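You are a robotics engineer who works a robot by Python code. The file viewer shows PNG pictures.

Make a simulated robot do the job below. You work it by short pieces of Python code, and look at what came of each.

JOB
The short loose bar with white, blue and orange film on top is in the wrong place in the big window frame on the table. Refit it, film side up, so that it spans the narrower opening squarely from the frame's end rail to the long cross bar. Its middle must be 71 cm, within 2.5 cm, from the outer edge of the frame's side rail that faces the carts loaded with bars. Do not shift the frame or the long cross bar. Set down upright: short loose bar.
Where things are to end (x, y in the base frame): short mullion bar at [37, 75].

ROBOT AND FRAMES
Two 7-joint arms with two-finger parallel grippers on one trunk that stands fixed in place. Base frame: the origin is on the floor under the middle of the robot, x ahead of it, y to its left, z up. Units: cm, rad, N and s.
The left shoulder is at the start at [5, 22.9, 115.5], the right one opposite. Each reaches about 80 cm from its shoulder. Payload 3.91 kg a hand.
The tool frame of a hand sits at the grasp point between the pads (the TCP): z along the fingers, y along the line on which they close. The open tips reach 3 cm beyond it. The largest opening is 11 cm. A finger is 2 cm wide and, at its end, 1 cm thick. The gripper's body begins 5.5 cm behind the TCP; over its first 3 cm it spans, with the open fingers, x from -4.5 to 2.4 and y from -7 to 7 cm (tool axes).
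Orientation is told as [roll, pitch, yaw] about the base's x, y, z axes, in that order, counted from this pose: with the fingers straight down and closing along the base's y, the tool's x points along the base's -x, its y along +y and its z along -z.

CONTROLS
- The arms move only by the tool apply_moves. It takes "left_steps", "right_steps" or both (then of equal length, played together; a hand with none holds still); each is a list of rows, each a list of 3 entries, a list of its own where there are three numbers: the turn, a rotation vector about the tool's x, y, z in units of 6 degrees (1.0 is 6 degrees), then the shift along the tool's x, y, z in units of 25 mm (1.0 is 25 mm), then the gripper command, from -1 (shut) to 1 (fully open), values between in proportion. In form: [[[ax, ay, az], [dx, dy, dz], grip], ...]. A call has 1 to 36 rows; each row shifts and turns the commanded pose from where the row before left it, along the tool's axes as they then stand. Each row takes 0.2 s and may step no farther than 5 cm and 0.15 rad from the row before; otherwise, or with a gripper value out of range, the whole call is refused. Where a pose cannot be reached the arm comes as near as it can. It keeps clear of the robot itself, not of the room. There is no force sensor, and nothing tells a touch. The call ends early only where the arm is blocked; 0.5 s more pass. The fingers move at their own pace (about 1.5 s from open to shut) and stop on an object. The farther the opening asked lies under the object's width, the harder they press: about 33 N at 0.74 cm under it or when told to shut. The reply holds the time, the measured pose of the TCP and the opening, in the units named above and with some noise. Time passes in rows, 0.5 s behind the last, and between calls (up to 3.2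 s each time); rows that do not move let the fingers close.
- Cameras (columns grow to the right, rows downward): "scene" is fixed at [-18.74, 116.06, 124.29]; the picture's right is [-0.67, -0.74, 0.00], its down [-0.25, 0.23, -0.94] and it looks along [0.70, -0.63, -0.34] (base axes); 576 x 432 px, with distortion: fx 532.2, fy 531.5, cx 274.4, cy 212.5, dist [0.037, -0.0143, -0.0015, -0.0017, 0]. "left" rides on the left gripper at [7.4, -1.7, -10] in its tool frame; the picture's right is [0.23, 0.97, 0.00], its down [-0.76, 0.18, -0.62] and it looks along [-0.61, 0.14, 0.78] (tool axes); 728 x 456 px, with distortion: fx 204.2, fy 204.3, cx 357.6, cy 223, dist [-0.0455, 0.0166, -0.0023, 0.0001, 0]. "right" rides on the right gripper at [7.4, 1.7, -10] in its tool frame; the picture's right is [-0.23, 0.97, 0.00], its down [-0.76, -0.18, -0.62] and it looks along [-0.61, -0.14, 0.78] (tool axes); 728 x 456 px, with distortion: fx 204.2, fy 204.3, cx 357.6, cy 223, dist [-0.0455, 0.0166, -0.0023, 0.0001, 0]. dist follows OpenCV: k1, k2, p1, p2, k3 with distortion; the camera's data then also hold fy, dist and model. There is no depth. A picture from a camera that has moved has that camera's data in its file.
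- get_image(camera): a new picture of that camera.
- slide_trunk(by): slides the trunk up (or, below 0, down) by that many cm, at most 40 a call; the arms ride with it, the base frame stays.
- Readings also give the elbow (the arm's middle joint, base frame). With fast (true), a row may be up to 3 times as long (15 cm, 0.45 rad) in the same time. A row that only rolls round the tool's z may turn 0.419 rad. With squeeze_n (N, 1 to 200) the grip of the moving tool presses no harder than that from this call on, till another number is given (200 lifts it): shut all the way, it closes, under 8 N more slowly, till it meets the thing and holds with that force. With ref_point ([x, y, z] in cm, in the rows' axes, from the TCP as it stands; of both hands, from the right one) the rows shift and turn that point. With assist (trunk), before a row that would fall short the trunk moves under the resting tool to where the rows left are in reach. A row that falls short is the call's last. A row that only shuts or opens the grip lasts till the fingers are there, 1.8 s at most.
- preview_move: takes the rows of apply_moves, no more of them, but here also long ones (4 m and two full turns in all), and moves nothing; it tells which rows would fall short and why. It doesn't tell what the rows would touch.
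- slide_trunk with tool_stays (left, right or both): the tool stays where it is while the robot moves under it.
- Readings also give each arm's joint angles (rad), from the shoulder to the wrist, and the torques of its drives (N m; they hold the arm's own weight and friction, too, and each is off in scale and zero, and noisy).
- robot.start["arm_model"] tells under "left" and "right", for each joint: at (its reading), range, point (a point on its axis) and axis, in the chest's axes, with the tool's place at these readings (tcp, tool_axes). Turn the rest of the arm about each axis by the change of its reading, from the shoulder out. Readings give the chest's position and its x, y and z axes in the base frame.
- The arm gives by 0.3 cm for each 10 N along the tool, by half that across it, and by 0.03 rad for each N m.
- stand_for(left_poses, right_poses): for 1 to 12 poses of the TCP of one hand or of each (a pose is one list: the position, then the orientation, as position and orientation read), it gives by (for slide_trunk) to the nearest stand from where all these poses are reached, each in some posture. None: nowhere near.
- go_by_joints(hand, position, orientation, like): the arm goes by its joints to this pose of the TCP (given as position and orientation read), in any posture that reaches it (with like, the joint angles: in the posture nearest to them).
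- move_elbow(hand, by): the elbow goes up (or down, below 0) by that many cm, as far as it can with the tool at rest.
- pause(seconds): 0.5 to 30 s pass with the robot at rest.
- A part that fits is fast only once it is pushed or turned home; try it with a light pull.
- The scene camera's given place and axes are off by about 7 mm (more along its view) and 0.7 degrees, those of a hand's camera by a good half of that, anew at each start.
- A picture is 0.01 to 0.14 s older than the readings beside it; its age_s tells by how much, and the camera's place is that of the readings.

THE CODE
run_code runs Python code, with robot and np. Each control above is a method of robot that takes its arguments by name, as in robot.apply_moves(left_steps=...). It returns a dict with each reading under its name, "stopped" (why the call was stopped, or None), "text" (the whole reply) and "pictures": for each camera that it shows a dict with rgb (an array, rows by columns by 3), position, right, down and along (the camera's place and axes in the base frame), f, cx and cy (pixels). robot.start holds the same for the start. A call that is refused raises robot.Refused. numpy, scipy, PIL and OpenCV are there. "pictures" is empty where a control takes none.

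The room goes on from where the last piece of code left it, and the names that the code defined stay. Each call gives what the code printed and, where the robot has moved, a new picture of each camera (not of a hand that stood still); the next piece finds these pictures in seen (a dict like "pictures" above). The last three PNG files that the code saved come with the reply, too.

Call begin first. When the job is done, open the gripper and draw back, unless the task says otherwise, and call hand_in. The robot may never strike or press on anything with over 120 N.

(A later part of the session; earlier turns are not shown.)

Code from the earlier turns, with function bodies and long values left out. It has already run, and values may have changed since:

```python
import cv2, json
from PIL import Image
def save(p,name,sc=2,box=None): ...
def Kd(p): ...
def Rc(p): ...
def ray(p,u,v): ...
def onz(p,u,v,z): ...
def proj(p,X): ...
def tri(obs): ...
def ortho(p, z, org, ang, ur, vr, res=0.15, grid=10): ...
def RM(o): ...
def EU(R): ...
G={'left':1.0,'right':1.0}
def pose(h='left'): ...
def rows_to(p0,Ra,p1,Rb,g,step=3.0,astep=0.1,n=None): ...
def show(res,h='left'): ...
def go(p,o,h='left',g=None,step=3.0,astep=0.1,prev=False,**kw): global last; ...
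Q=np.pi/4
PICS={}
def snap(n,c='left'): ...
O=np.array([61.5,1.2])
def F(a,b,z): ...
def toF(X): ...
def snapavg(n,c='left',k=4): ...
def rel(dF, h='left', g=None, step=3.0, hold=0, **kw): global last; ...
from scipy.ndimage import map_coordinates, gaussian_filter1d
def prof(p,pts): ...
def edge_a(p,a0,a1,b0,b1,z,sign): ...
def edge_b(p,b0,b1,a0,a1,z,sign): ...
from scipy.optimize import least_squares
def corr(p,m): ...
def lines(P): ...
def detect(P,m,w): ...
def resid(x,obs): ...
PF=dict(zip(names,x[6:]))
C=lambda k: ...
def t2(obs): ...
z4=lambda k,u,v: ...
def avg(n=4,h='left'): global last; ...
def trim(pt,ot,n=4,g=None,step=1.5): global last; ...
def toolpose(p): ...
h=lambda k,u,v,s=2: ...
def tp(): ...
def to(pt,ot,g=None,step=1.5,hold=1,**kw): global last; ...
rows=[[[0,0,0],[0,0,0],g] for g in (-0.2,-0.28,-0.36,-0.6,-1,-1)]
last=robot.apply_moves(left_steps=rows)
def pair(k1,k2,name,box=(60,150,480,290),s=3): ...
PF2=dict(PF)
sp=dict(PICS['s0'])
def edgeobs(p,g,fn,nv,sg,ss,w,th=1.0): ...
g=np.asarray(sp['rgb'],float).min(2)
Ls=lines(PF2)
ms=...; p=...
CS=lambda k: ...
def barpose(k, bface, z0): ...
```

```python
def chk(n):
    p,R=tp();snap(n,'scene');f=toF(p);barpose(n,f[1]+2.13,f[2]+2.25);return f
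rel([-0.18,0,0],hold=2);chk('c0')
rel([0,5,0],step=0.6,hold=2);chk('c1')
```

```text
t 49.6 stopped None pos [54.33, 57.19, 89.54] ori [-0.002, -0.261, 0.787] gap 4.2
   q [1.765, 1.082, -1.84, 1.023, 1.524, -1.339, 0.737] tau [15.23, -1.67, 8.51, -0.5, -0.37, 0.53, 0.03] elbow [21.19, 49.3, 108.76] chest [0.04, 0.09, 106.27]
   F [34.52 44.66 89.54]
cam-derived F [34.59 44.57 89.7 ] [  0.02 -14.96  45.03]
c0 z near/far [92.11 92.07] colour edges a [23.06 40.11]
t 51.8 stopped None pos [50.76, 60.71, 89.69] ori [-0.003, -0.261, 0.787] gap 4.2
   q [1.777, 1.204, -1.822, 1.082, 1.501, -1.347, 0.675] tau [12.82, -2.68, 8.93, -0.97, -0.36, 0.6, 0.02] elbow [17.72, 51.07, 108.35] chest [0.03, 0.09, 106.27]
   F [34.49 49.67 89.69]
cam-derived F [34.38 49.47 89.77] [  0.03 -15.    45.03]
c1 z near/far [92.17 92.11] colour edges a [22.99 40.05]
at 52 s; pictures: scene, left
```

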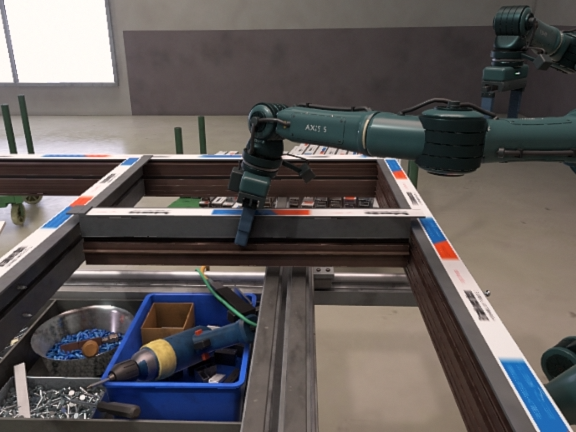

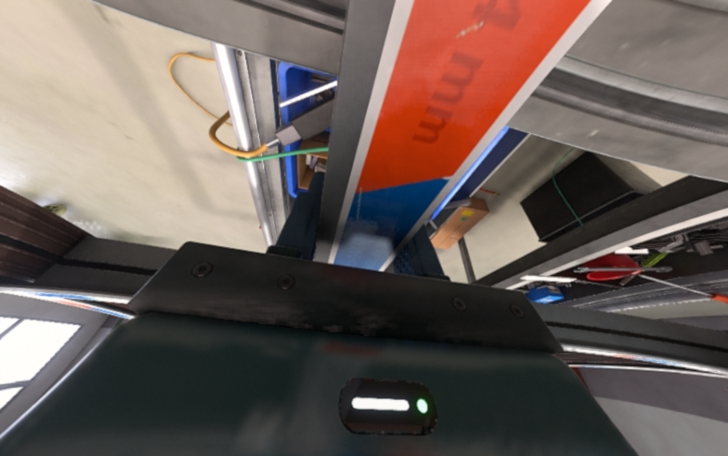

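```python
def barpose(k,bface,z0):
    p=CS(k);g=np.asarray(p['rgb'],float).min(2);res=[]
    for a0,a1 in((7,21),(43,58)):
        Z=np.arange(z0-1.0,z0+0.6,0.01);uv=proj(p,np.array([[F(a,bface,z) for z in Z] for a in np.linspace(a0,a1,40)]))
        pr=map_coordinates(g,[uv[...,1],uv[...,0]],order=3).mean(0);res.append(Z[np.argmax(gaussian_filter1d(pr,5,order=1))])
    zt=np.mean(res);ed=[]
    for a0,sg in((22.9,-1),(40.3,1)):
        A=np.arange(a0-1.5,a0+1.5,0.01);uv=proj(p,np.array([[F(a,b,zt) for a in A] for b in np.linspace(bface-2.6,bface-0.9,12)]))
        pr=map_coordinates(g,[uv[...,1],uv[...,0]],order=3).mean(0);ed.append(A[np.argmax(sg*gaussian_filter1d(pr,10,order=1))])
    da=np.mean(ed)-31.55
    print(k,'z near/far',np.array(res),'colour edges a',np.array(ed),'da %.2f'%da);return da,res
def chk(n):
    p,R=tp();snap(n,'scene');f=toF(p);return f,*barpose(n,f[1]+2.13,f[2]+2.3)
da=0
for i in range(2):
    rel([-0.7*da,5,0],step=0.6,hold=2);f,da,zz=chk('d%d'%i)
    if last['stopped'] or abs(da)>0.2 or abs(zz[0]-zz[1])>0.5:break
```

```text
t 54.1 stopped None pos [47.17, 64.0, 89.6] ori [-0.003, -0.261, 0.787] gap 4.2
   q [1.782, 1.311, -1.799, 1.105, 1.487, -1.353, 0.592] tau [11.18, -3.11, 8.97, -0.26, -0.27, 0.63, 0.03] elbow [14.84, 52.57, 108.05] chest [0.03, 0.1, 106.27]
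   F [34.27 54.54 89.6 ]
cam-derived F [34.35 54.55 89.71] [ -0.03 -14.94  45.15]
d0 z near/far [92.1  92.04] colour edges a [22.97 40.02] da -0.06
t 56.4 stopped None pos [43.56, 67.52, 89.71] ori [-0.003, -0.263, 0.787] gap 4.2
   q [1.784, 1.407, -1.775, 1.105, 1.477, -1.358, 0.496] tau [10.1, -2.62, 8.89, 0.03, -0.23, 0.53, 0.02] elbow [11.89, 53.21, 107.15] chest [0.03, 0.1, 106.27]
   F [34.21 59.58 89.71]
cam-derived F [34.31 59.66 89.78] [ -0.03 -14.93  45.16]
d1 z near/far [92.15 92.11] colour edges a [22.83 39.85] da -0.21
at 56 s; pictures: scene, left
```

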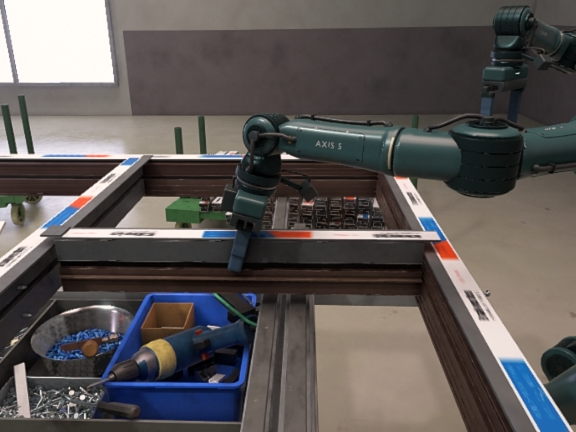

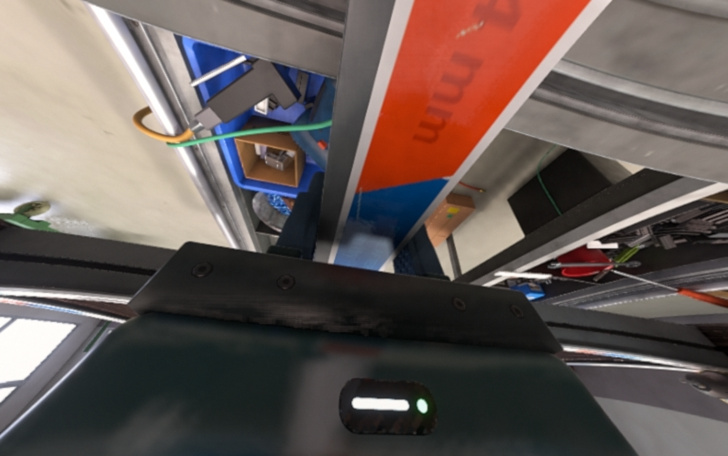

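```python
rel([0.2,0.5,0],step=0.3,hold=2);f,da,zz=chk('d2')
rel([-0.7*da+0.06,4.8,0],step=0.6,hold=2);f,da,zz=chk('d3')
```

```text
t 57.3 stopped None pos [43.25, 68.14, 89.55] ori [-0.003, -0.261, 0.787] gap 4.2
   q [1.766, 1.403, -1.772, 1.079, 1.485, -1.344, 0.475] tau [10.58, -2.67, 9.01, 0.19, -0.29, 0.64, 0.06] elbow [12.31, 53.08, 107.73] chest [0.02, 0.11, 106.53]
   F [34.43 60.24 89.55]
cam-derived F [34.57 60.08 89.65] [ -0.06 -14.83  45.03]
d2 z near/far [92.08 92.03] colour edges a [23.13 40.16] da 0.09
t 59.6 stopped None pos [39.94, 71.48, 89.65] ori [-0.003, -0.261, 0.787] gap 4.2
   q [1.763, 1.468, -1.747, 1.033, 1.489, -1.347, 0.361] tau [8.58, -3.33, 8.77, 0.01, -0.18, 0.72, 0.02] elbow [10.17, 53.71, 107.4] chest [0.03, 0.11, 106.53]
   F [34.45 64.94 89.65]
cam-derived F [34.57 64.9  89.6 ] [ -0.09 -14.82  45.06]
d3 z near/far [92.2  92.09] colour edges a [23.12 40.12] da 0.07
at 60 s; pictures: scene, left
```

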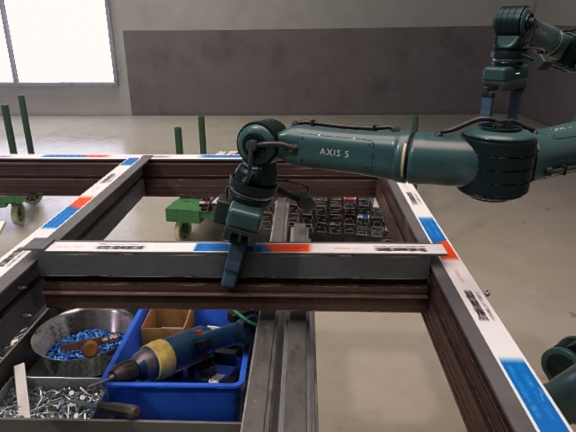

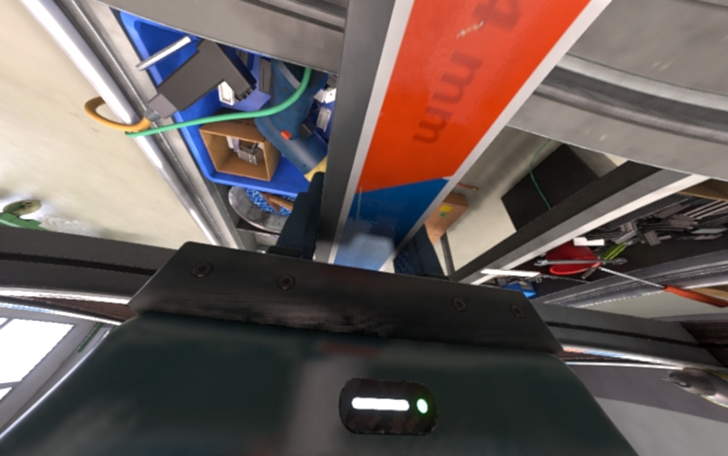

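```python
rel([0,2.5,0],step=0.4,hold=2);f,da,zz=chk('d4')
if not last['stopped'] and abs(da)<0.2:
    rel([-0.7*da,69.9-f[1],0],step=0.4,hold=2);f,da,zz=chk('d5')
pair('d4','d5','a.png',(0,200,480,350))
```

```text
t 61.5 stopped None pos [38.38, 73.28, 89.55] ori [0.0, -0.26, 0.789] gap 4.2
   q [1.758, 1.492, -1.735, 0.99, 1.497, -1.347, 0.293] tau [8.53, -3.39, 8.42, 0.61, -0.17, 0.72, 0.02] elbow [9.38, 53.61, 107.18] chest [0.02, 0.11, 106.53]
   F [34.62 67.32 89.55]
cam-derived F [34.68 67.44 89.64] [ -0.02 -14.91  45.17]
d4 z near/far [92.17 92.1 ] colour edges a [23.19 40.2 ] da 0.14
t 63.4 stopped None pos [36.48, 75.21, 89.53] ori [-0.002, -0.26, 0.788] gap 4.2
   q [1.752, 1.513, -1.721, 0.946, 1.504, -1.347, 0.225] tau [8.12, -3.1, 8.59, 0.25, -0.09, 0.68, -0.04] elbow [8.64, 53.6, 107.09] chest [0.02, 0.12, 106.53]
   F [34.64 70.02 89.53]
cam-derived F [34.58 69.89 89.68] [ -0.05 -14.95  45.02]
d5 z near/far [92.15 92.02] colour edges a [23.13 40.13] da 0.08
at 63 s; pictures: scene, left, a.png
```

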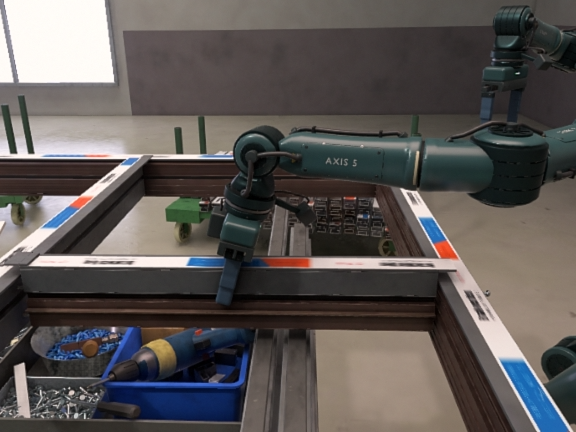

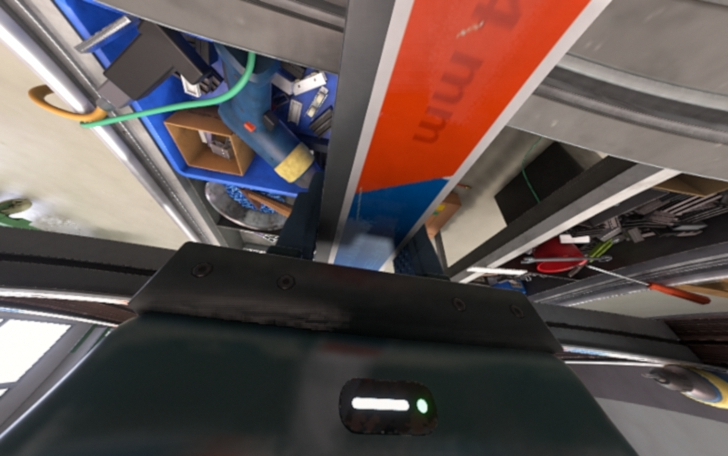

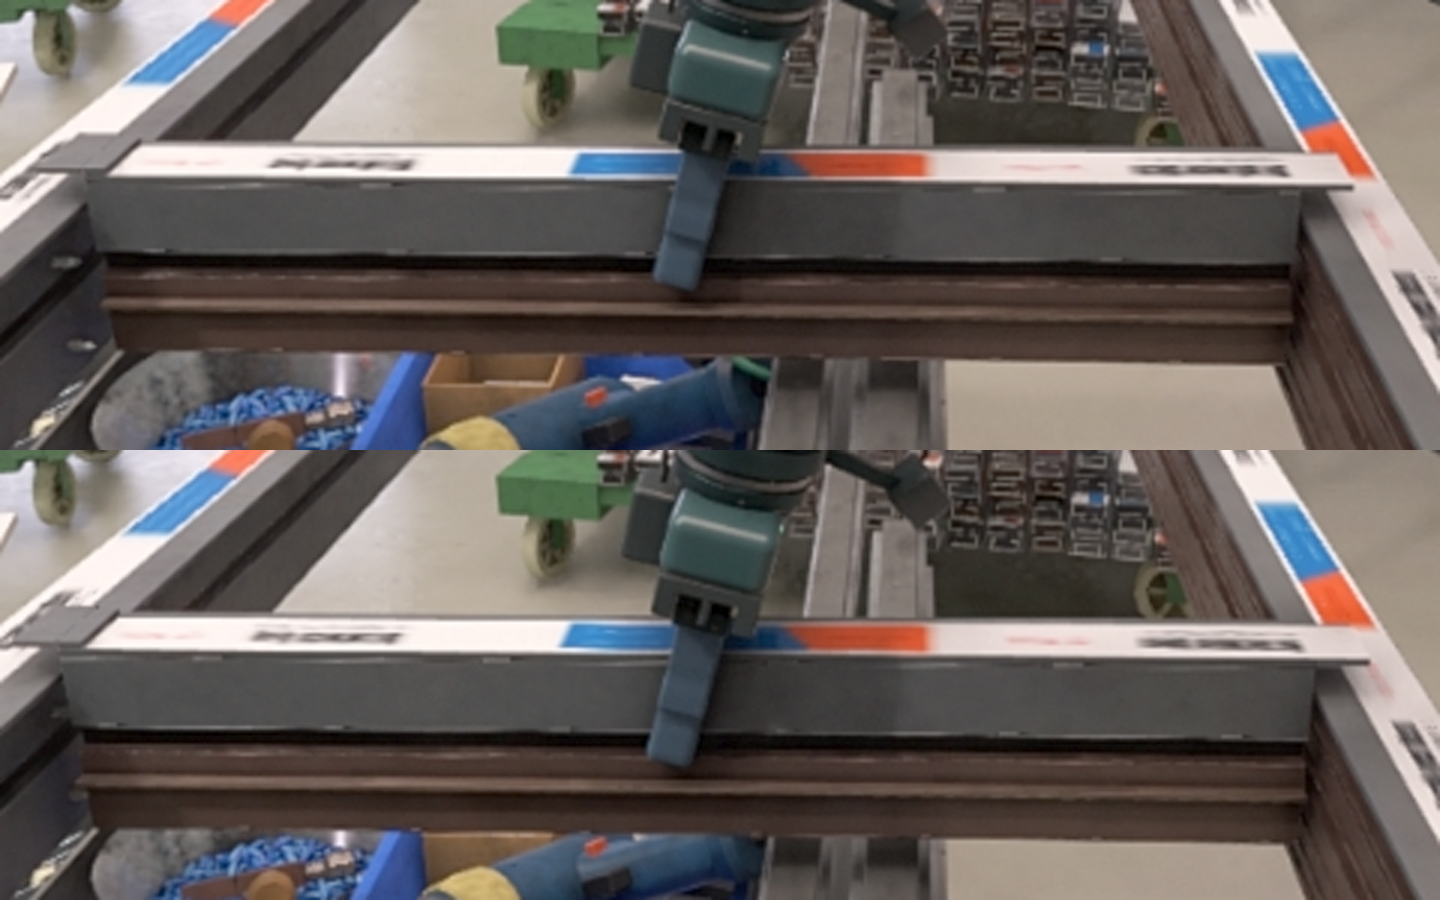

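```python
rel([0,0.1,-1.1],step=0.2,hold=2);f,da,zz=chk('e0')
```

```text
t 65.1 stopped None pos [36.38, 75.15, 88.42] ori [-0.002, -0.26, 0.788] gap 4.2
   q [1.723, 1.515, -1.735, 0.946, 1.527, -1.311, 0.223] tau [8.33, -2.01, 8.42, -0.05, -0.18, 0.64, 0.01] elbow [8.54, 53.61, 106.74] chest [0.02, 0.12, 106.53]
   F [34.53 70.05 88.42]
cam-derived F [34.65 70.01 88.55] [  0.05 -14.88  45.05]
e0 z near/far [90.98 90.9 ] colour edges a [23.15 40.13] da 0.09
at 65 s; pictures: scene, left
```

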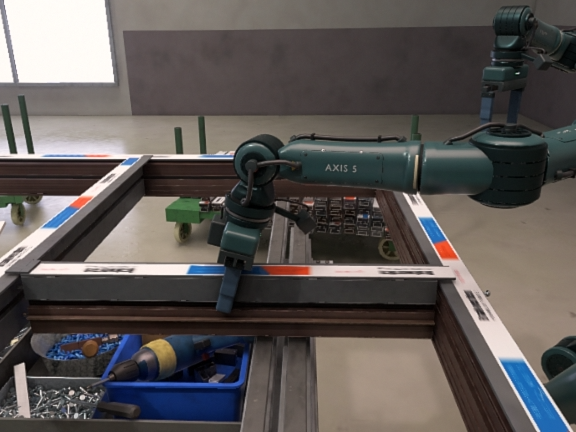

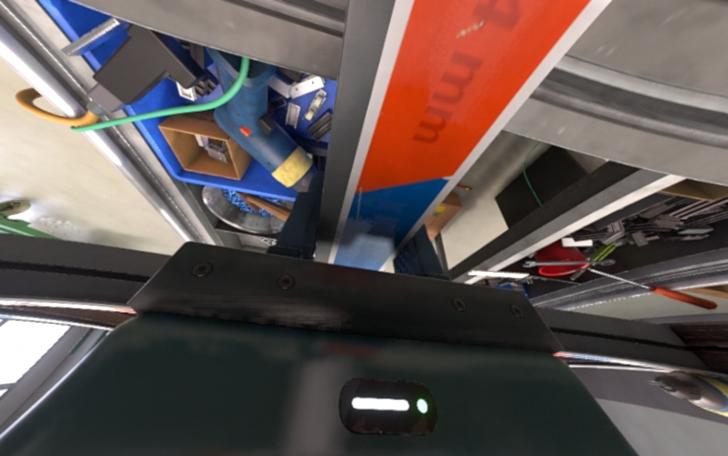

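```python
rel([-0.05,0,-0.6],step=0.15,hold=2);f,da,zz=chk('e1')
```

```text
t 66.6 stopped None pos [36.24, 74.97, 88.02] ori [0.0, -0.261, 0.788] gap 4.2
   q [1.712, 1.524, -1.738, 0.962, 1.531, -1.297, 0.234] tau [7.85, -1.46, 8.17, 0.01, -0.01, 0.59, -0.01] elbow [8.72, 53.62, 106.74] chest [0.01, 0.11, 106.54]
   F [34.3  70.02 88.02]
cam-derived F [34.4  69.93 88.1 ] [ -0.06 -15.03  45.04]
e1 z near/far [90.51 90.51] colour edges a [22.96 39.97] da -0.08
at 67 s; pictures: scene, left
```

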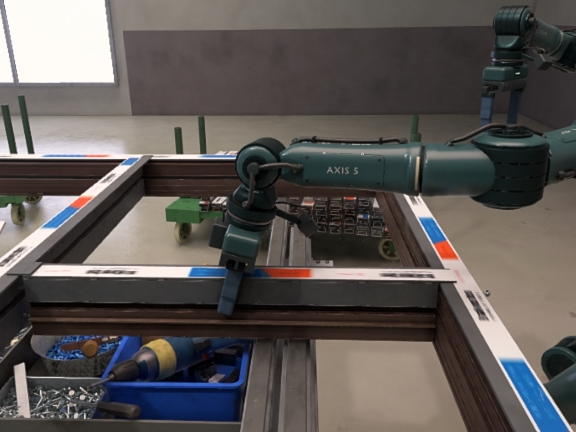

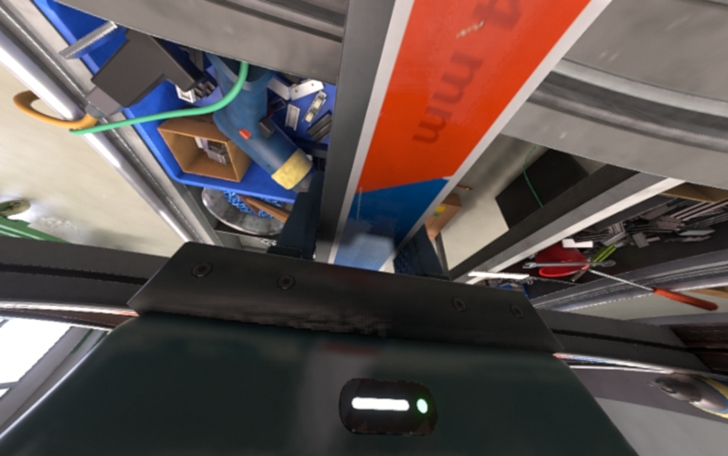

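```python
rel([0.03,0,-0.2],step=0.1,hold=2);f,da,zz=chk('e2')
rows=[[[0,0,0],[0,0,0],g] for g in (-0.4,-0.3,-0.22,-0.15,-0.05,0.15,0.35,0.5,0.5)]
last=robot.apply_moves(left_steps=rows);G['left']=0.5;show(last);f,da,zz=chk('e3')
```

```text
t 67.7 stopped None pos [36.23, 75.0, 88.02] ori [0.002, -0.263, 0.787] gap 4.2
   q [1.71, 1.522, -1.738, 0.958, 1.532, -1.295, 0.232] tau [6.07, -0.92, 6.35, 0.64, 0.2, 0.16, 0.06] elbow [8.72, 53.62, 106.74] chest [-0.0, 0.07, 106.54]
   F [34.32 70.05 88.02]
cam-derived F [34.4  69.95 88.1 ] [ -0.03 -15.04  45.06]
e2 z near/far [90.51 90.5 ] colour edges a [22.97 39.99] da -0.07
t 71.3 stopped None pos [36.16, 75.19, 87.79] ori [0.002, -0.261, 0.787] gap 8.27
   q [1.702, 1.518, -1.74, 0.949, 1.541, -1.288, 0.227] tau [5.09, -1.74, 5.85, -0.02, 0.09, 0.37, -0.03] elbow [8.59, 53.98, 106.67] chest [-0.03, 0.06, 106.66]
cam-derived F [34.42 69.99 87.85] [  0.06 -14.89  45.08]
e3 z near/far [90.54 90.53] colour edges a [22.92 39.93] da -0.12
at 71 s; pictures: scene, left
```

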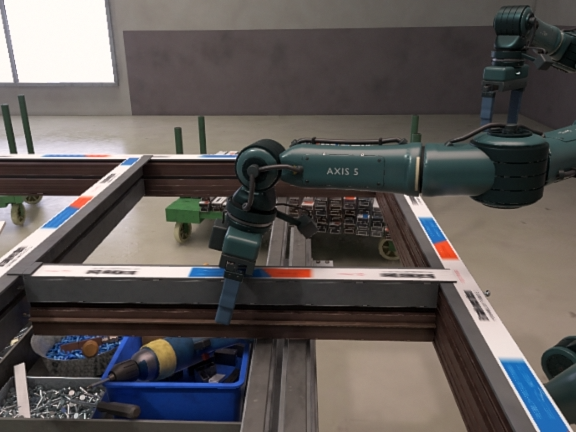

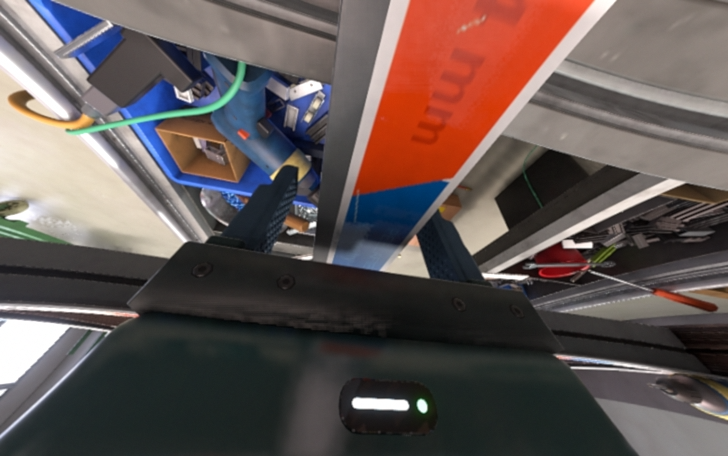

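```python
rel([-1.5,0,11],step=1.5,hold=1)
last=robot.slide_trunk(by=9);show(last)
go(F(30,69,106),[0,np.radians(-25),Q],g=1.0);snapavg('v1',k=3)
go(F(9,70,106),[0,0,Q]);snapavg('v2',k=3)
snapavg('sv','scene',k=4)
ims=[ortho(C('v1'),90.4,O,Q,(-2,72),(60,80),0.055,grid=2),ortho(C('v2'),90.4,O,Q,(-2,72),(60,80),0.055,grid=2),ortho(CS('sv'),90.4,O,Q,(-2,72),(60,80),0.055,grid=2)]
Image.fromarray(np.vstack(ims)).save('a.png')
for k,rs in(('v1',((41,46),(55,60))),('v2',((14,20),(6,10)))):
    for a0,a1 in rs: print(k,a0,a1,edge_b(C(k),68,69.3,a0,a1,90.4,1),edge_b(C(k),71.5,72.8,a0,a1,90.4,-1))
```

```text
t 73.5 stopped None pos [35.24, 74.13, 98.67] ori [0.002, -0.261, 0.787] gap 8.27
   q [1.887, 1.51, -1.515, 0.979, 1.316, -1.632, 0.213] tau [4.73, -3.41, 5.4, 1.52, 0.01, 0.36, 0.04] elbow [8.63, 53.81, 108.02] chest [-0.03, 0.06, 106.66]
   F [33.   70.14 98.67]
t 75.2 stopped None pos [35.3, 74.16, 107.58] ori [0.0, -0.259, 0.788] gap 8.27
   q [1.841, 1.511, -1.468, 0.977, 1.311, -1.634, 0.211] tau [5.58, -3.73, 6.06, 1.35, -0.07, 0.24, -0.06] elbow [8.69, 53.75, 117.05] chest [0.07, 0.03, 115.71]
t 76.1 stopped None pos [33.74, 71.03, 106.08] ori [-0.003, -0.44, 0.786] gap 10.98
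   q [1.796, 1.751, -1.501, 1.419, 1.304, -1.45, 0.424] tau [3.34, -2.43, 6.9, 1.09, 0.04, 0.53, 0.01] elbow [1.43, 53.93, 115.16] chest [0.06, 0.01, 115.71]
t 78.0 stopped None pos [18.54, 57.11, 105.95] ori [0.004, -0.002, 0.784] gap 10.98
   q [1.536, 2.126, -1.251, 1.936, 1.691, -1.834, 0.614] tau [-0.37, 0.7, 6.5, -0.57, 0.09, 0.09, -0.08] elbow [-9.99, 50.41, 116.96] chest [0.07, 0.02, 115.7]
v1 41 46 68.66 72.09
v1 55 60 68.66 72.15
v2 14 20 68.6 72.01
v2 6 10 68.6 71.98
at 78 s; pictures: scene, right, left, a.png
```

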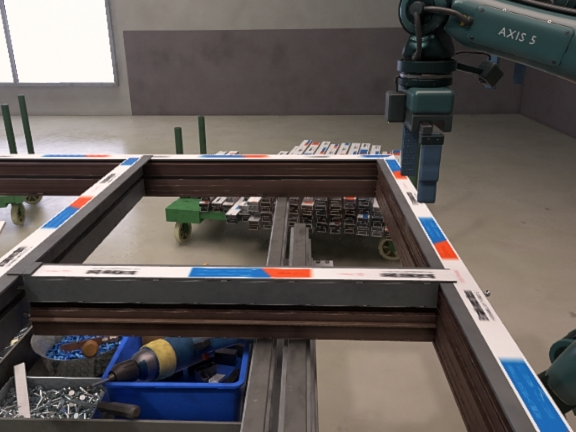

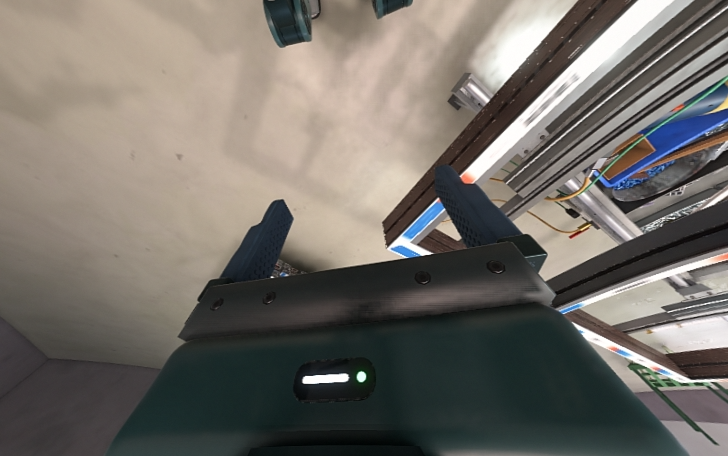

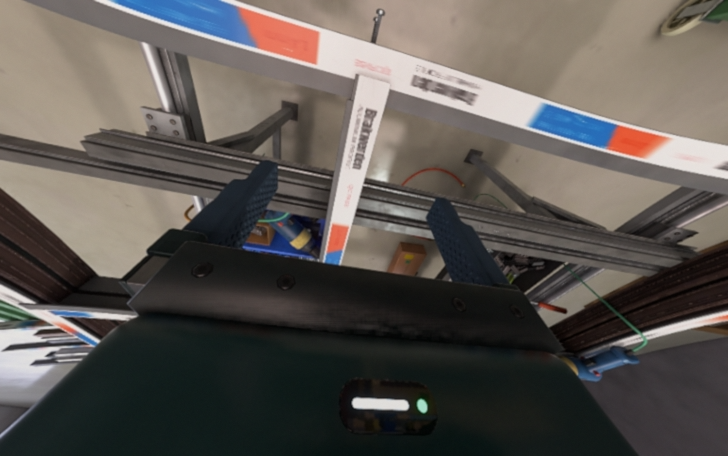

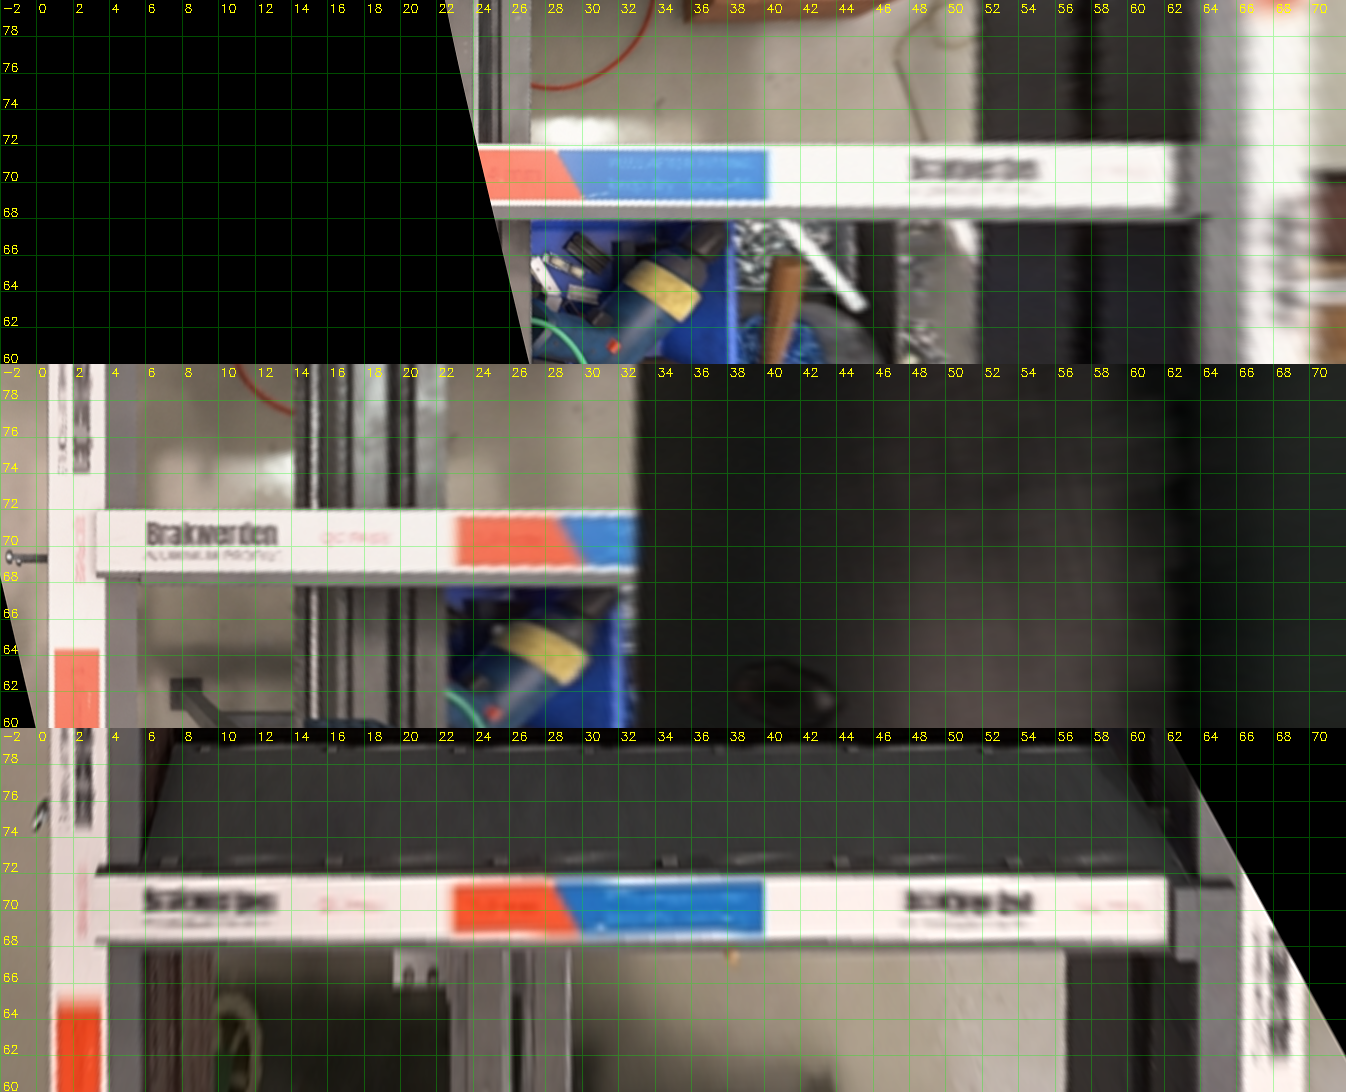

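```python
go([26,42,110],[0,0,0.2])
last=robot.pause(seconds=2)
snapavg('sf','scene',k=4)
A=cv2.cvtColor(PICS['s1']['rgb'],cv2.COLOR_RGB2GRAY).astype(np.float32);B=cv2.cvtColor(PICS['sf']['rgb'],cv2.COLOR_RGB2GRAY).astype(np.float32)
for n,(x0,y0,x1,y1) in dict(crossbar_end=(100,150,160,185),crossbar_mid=(20,218,60,245),endrail=(480,340,540,400),endrail2=(420,228,470,262),siderail=(30,148,115,165)).items():
    w=np.eye(2,3,dtype=np.float32)
    cc,w=cv2.findTransformECC(A[y0:y1,x0:x1],B[y0:y1,x0:x1],w,cv2.MOTION_TRANSLATION);print(n,round(cc,3),w[:,2])
barpose('sf',72.05,90.4)
print('bar middle base',F(34.35,69.95,90.4),'dist',69.95-PF['b0'])
Image.fromarray(np.hstack([PICS['s0']['rgb'],PICS['sf']['rgb']])).save('a.png')
```

```text
t 79.6 stopped None pos [25.93, 42.11, 110.14] ori [-0.005, 0.001, 0.2] gap 10.98
   q [1.025, 1.869, -0.613, 2.183, 1.96, -1.82, 0.641] tau [2.74, 6.09, 5.59, -1.85, 0.11, 0.19, -0.03] elbow [-1.07, 52.83, 121.01] chest [-0.16, -0.05, 115.45]
crossbar_end 1.0 [-0.02 -0.  ]
crossbar_mid 1.0 [0.04 0.  ]
endrail 1.0 [0.01 0.02]
endrail2 0.998 [0.01 0.  ]
siderail 1.0 [ 0.03 -0.01]
sf z near/far [90.5  90.49] colour edges a [22.94 39.94] da -0.11
bar middle base [36.33 74.95 90.4 ] dist 70.87503718784568
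at 82 s; pictures: scene, left, a.png
```

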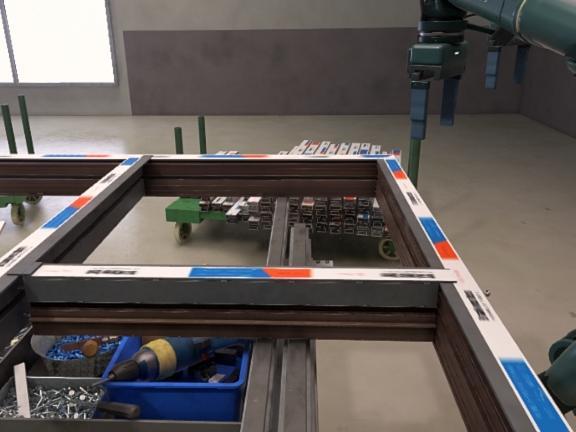

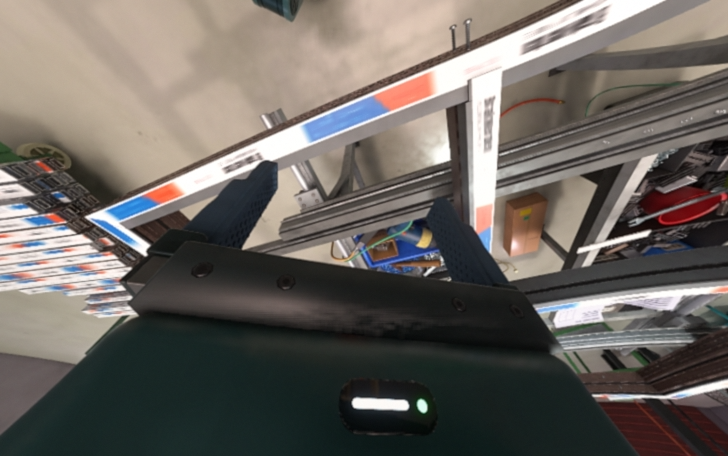

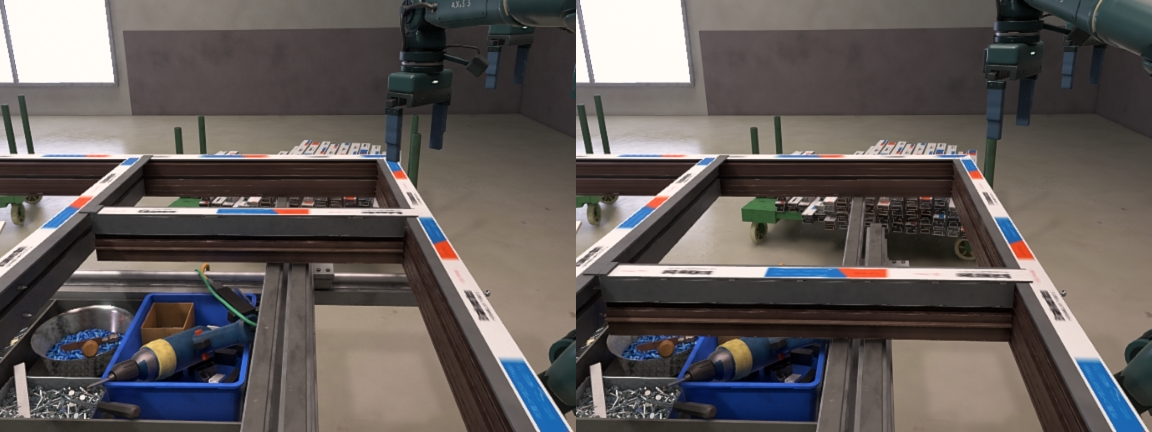

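Request:
hand_in()

```text
Handed in.
```

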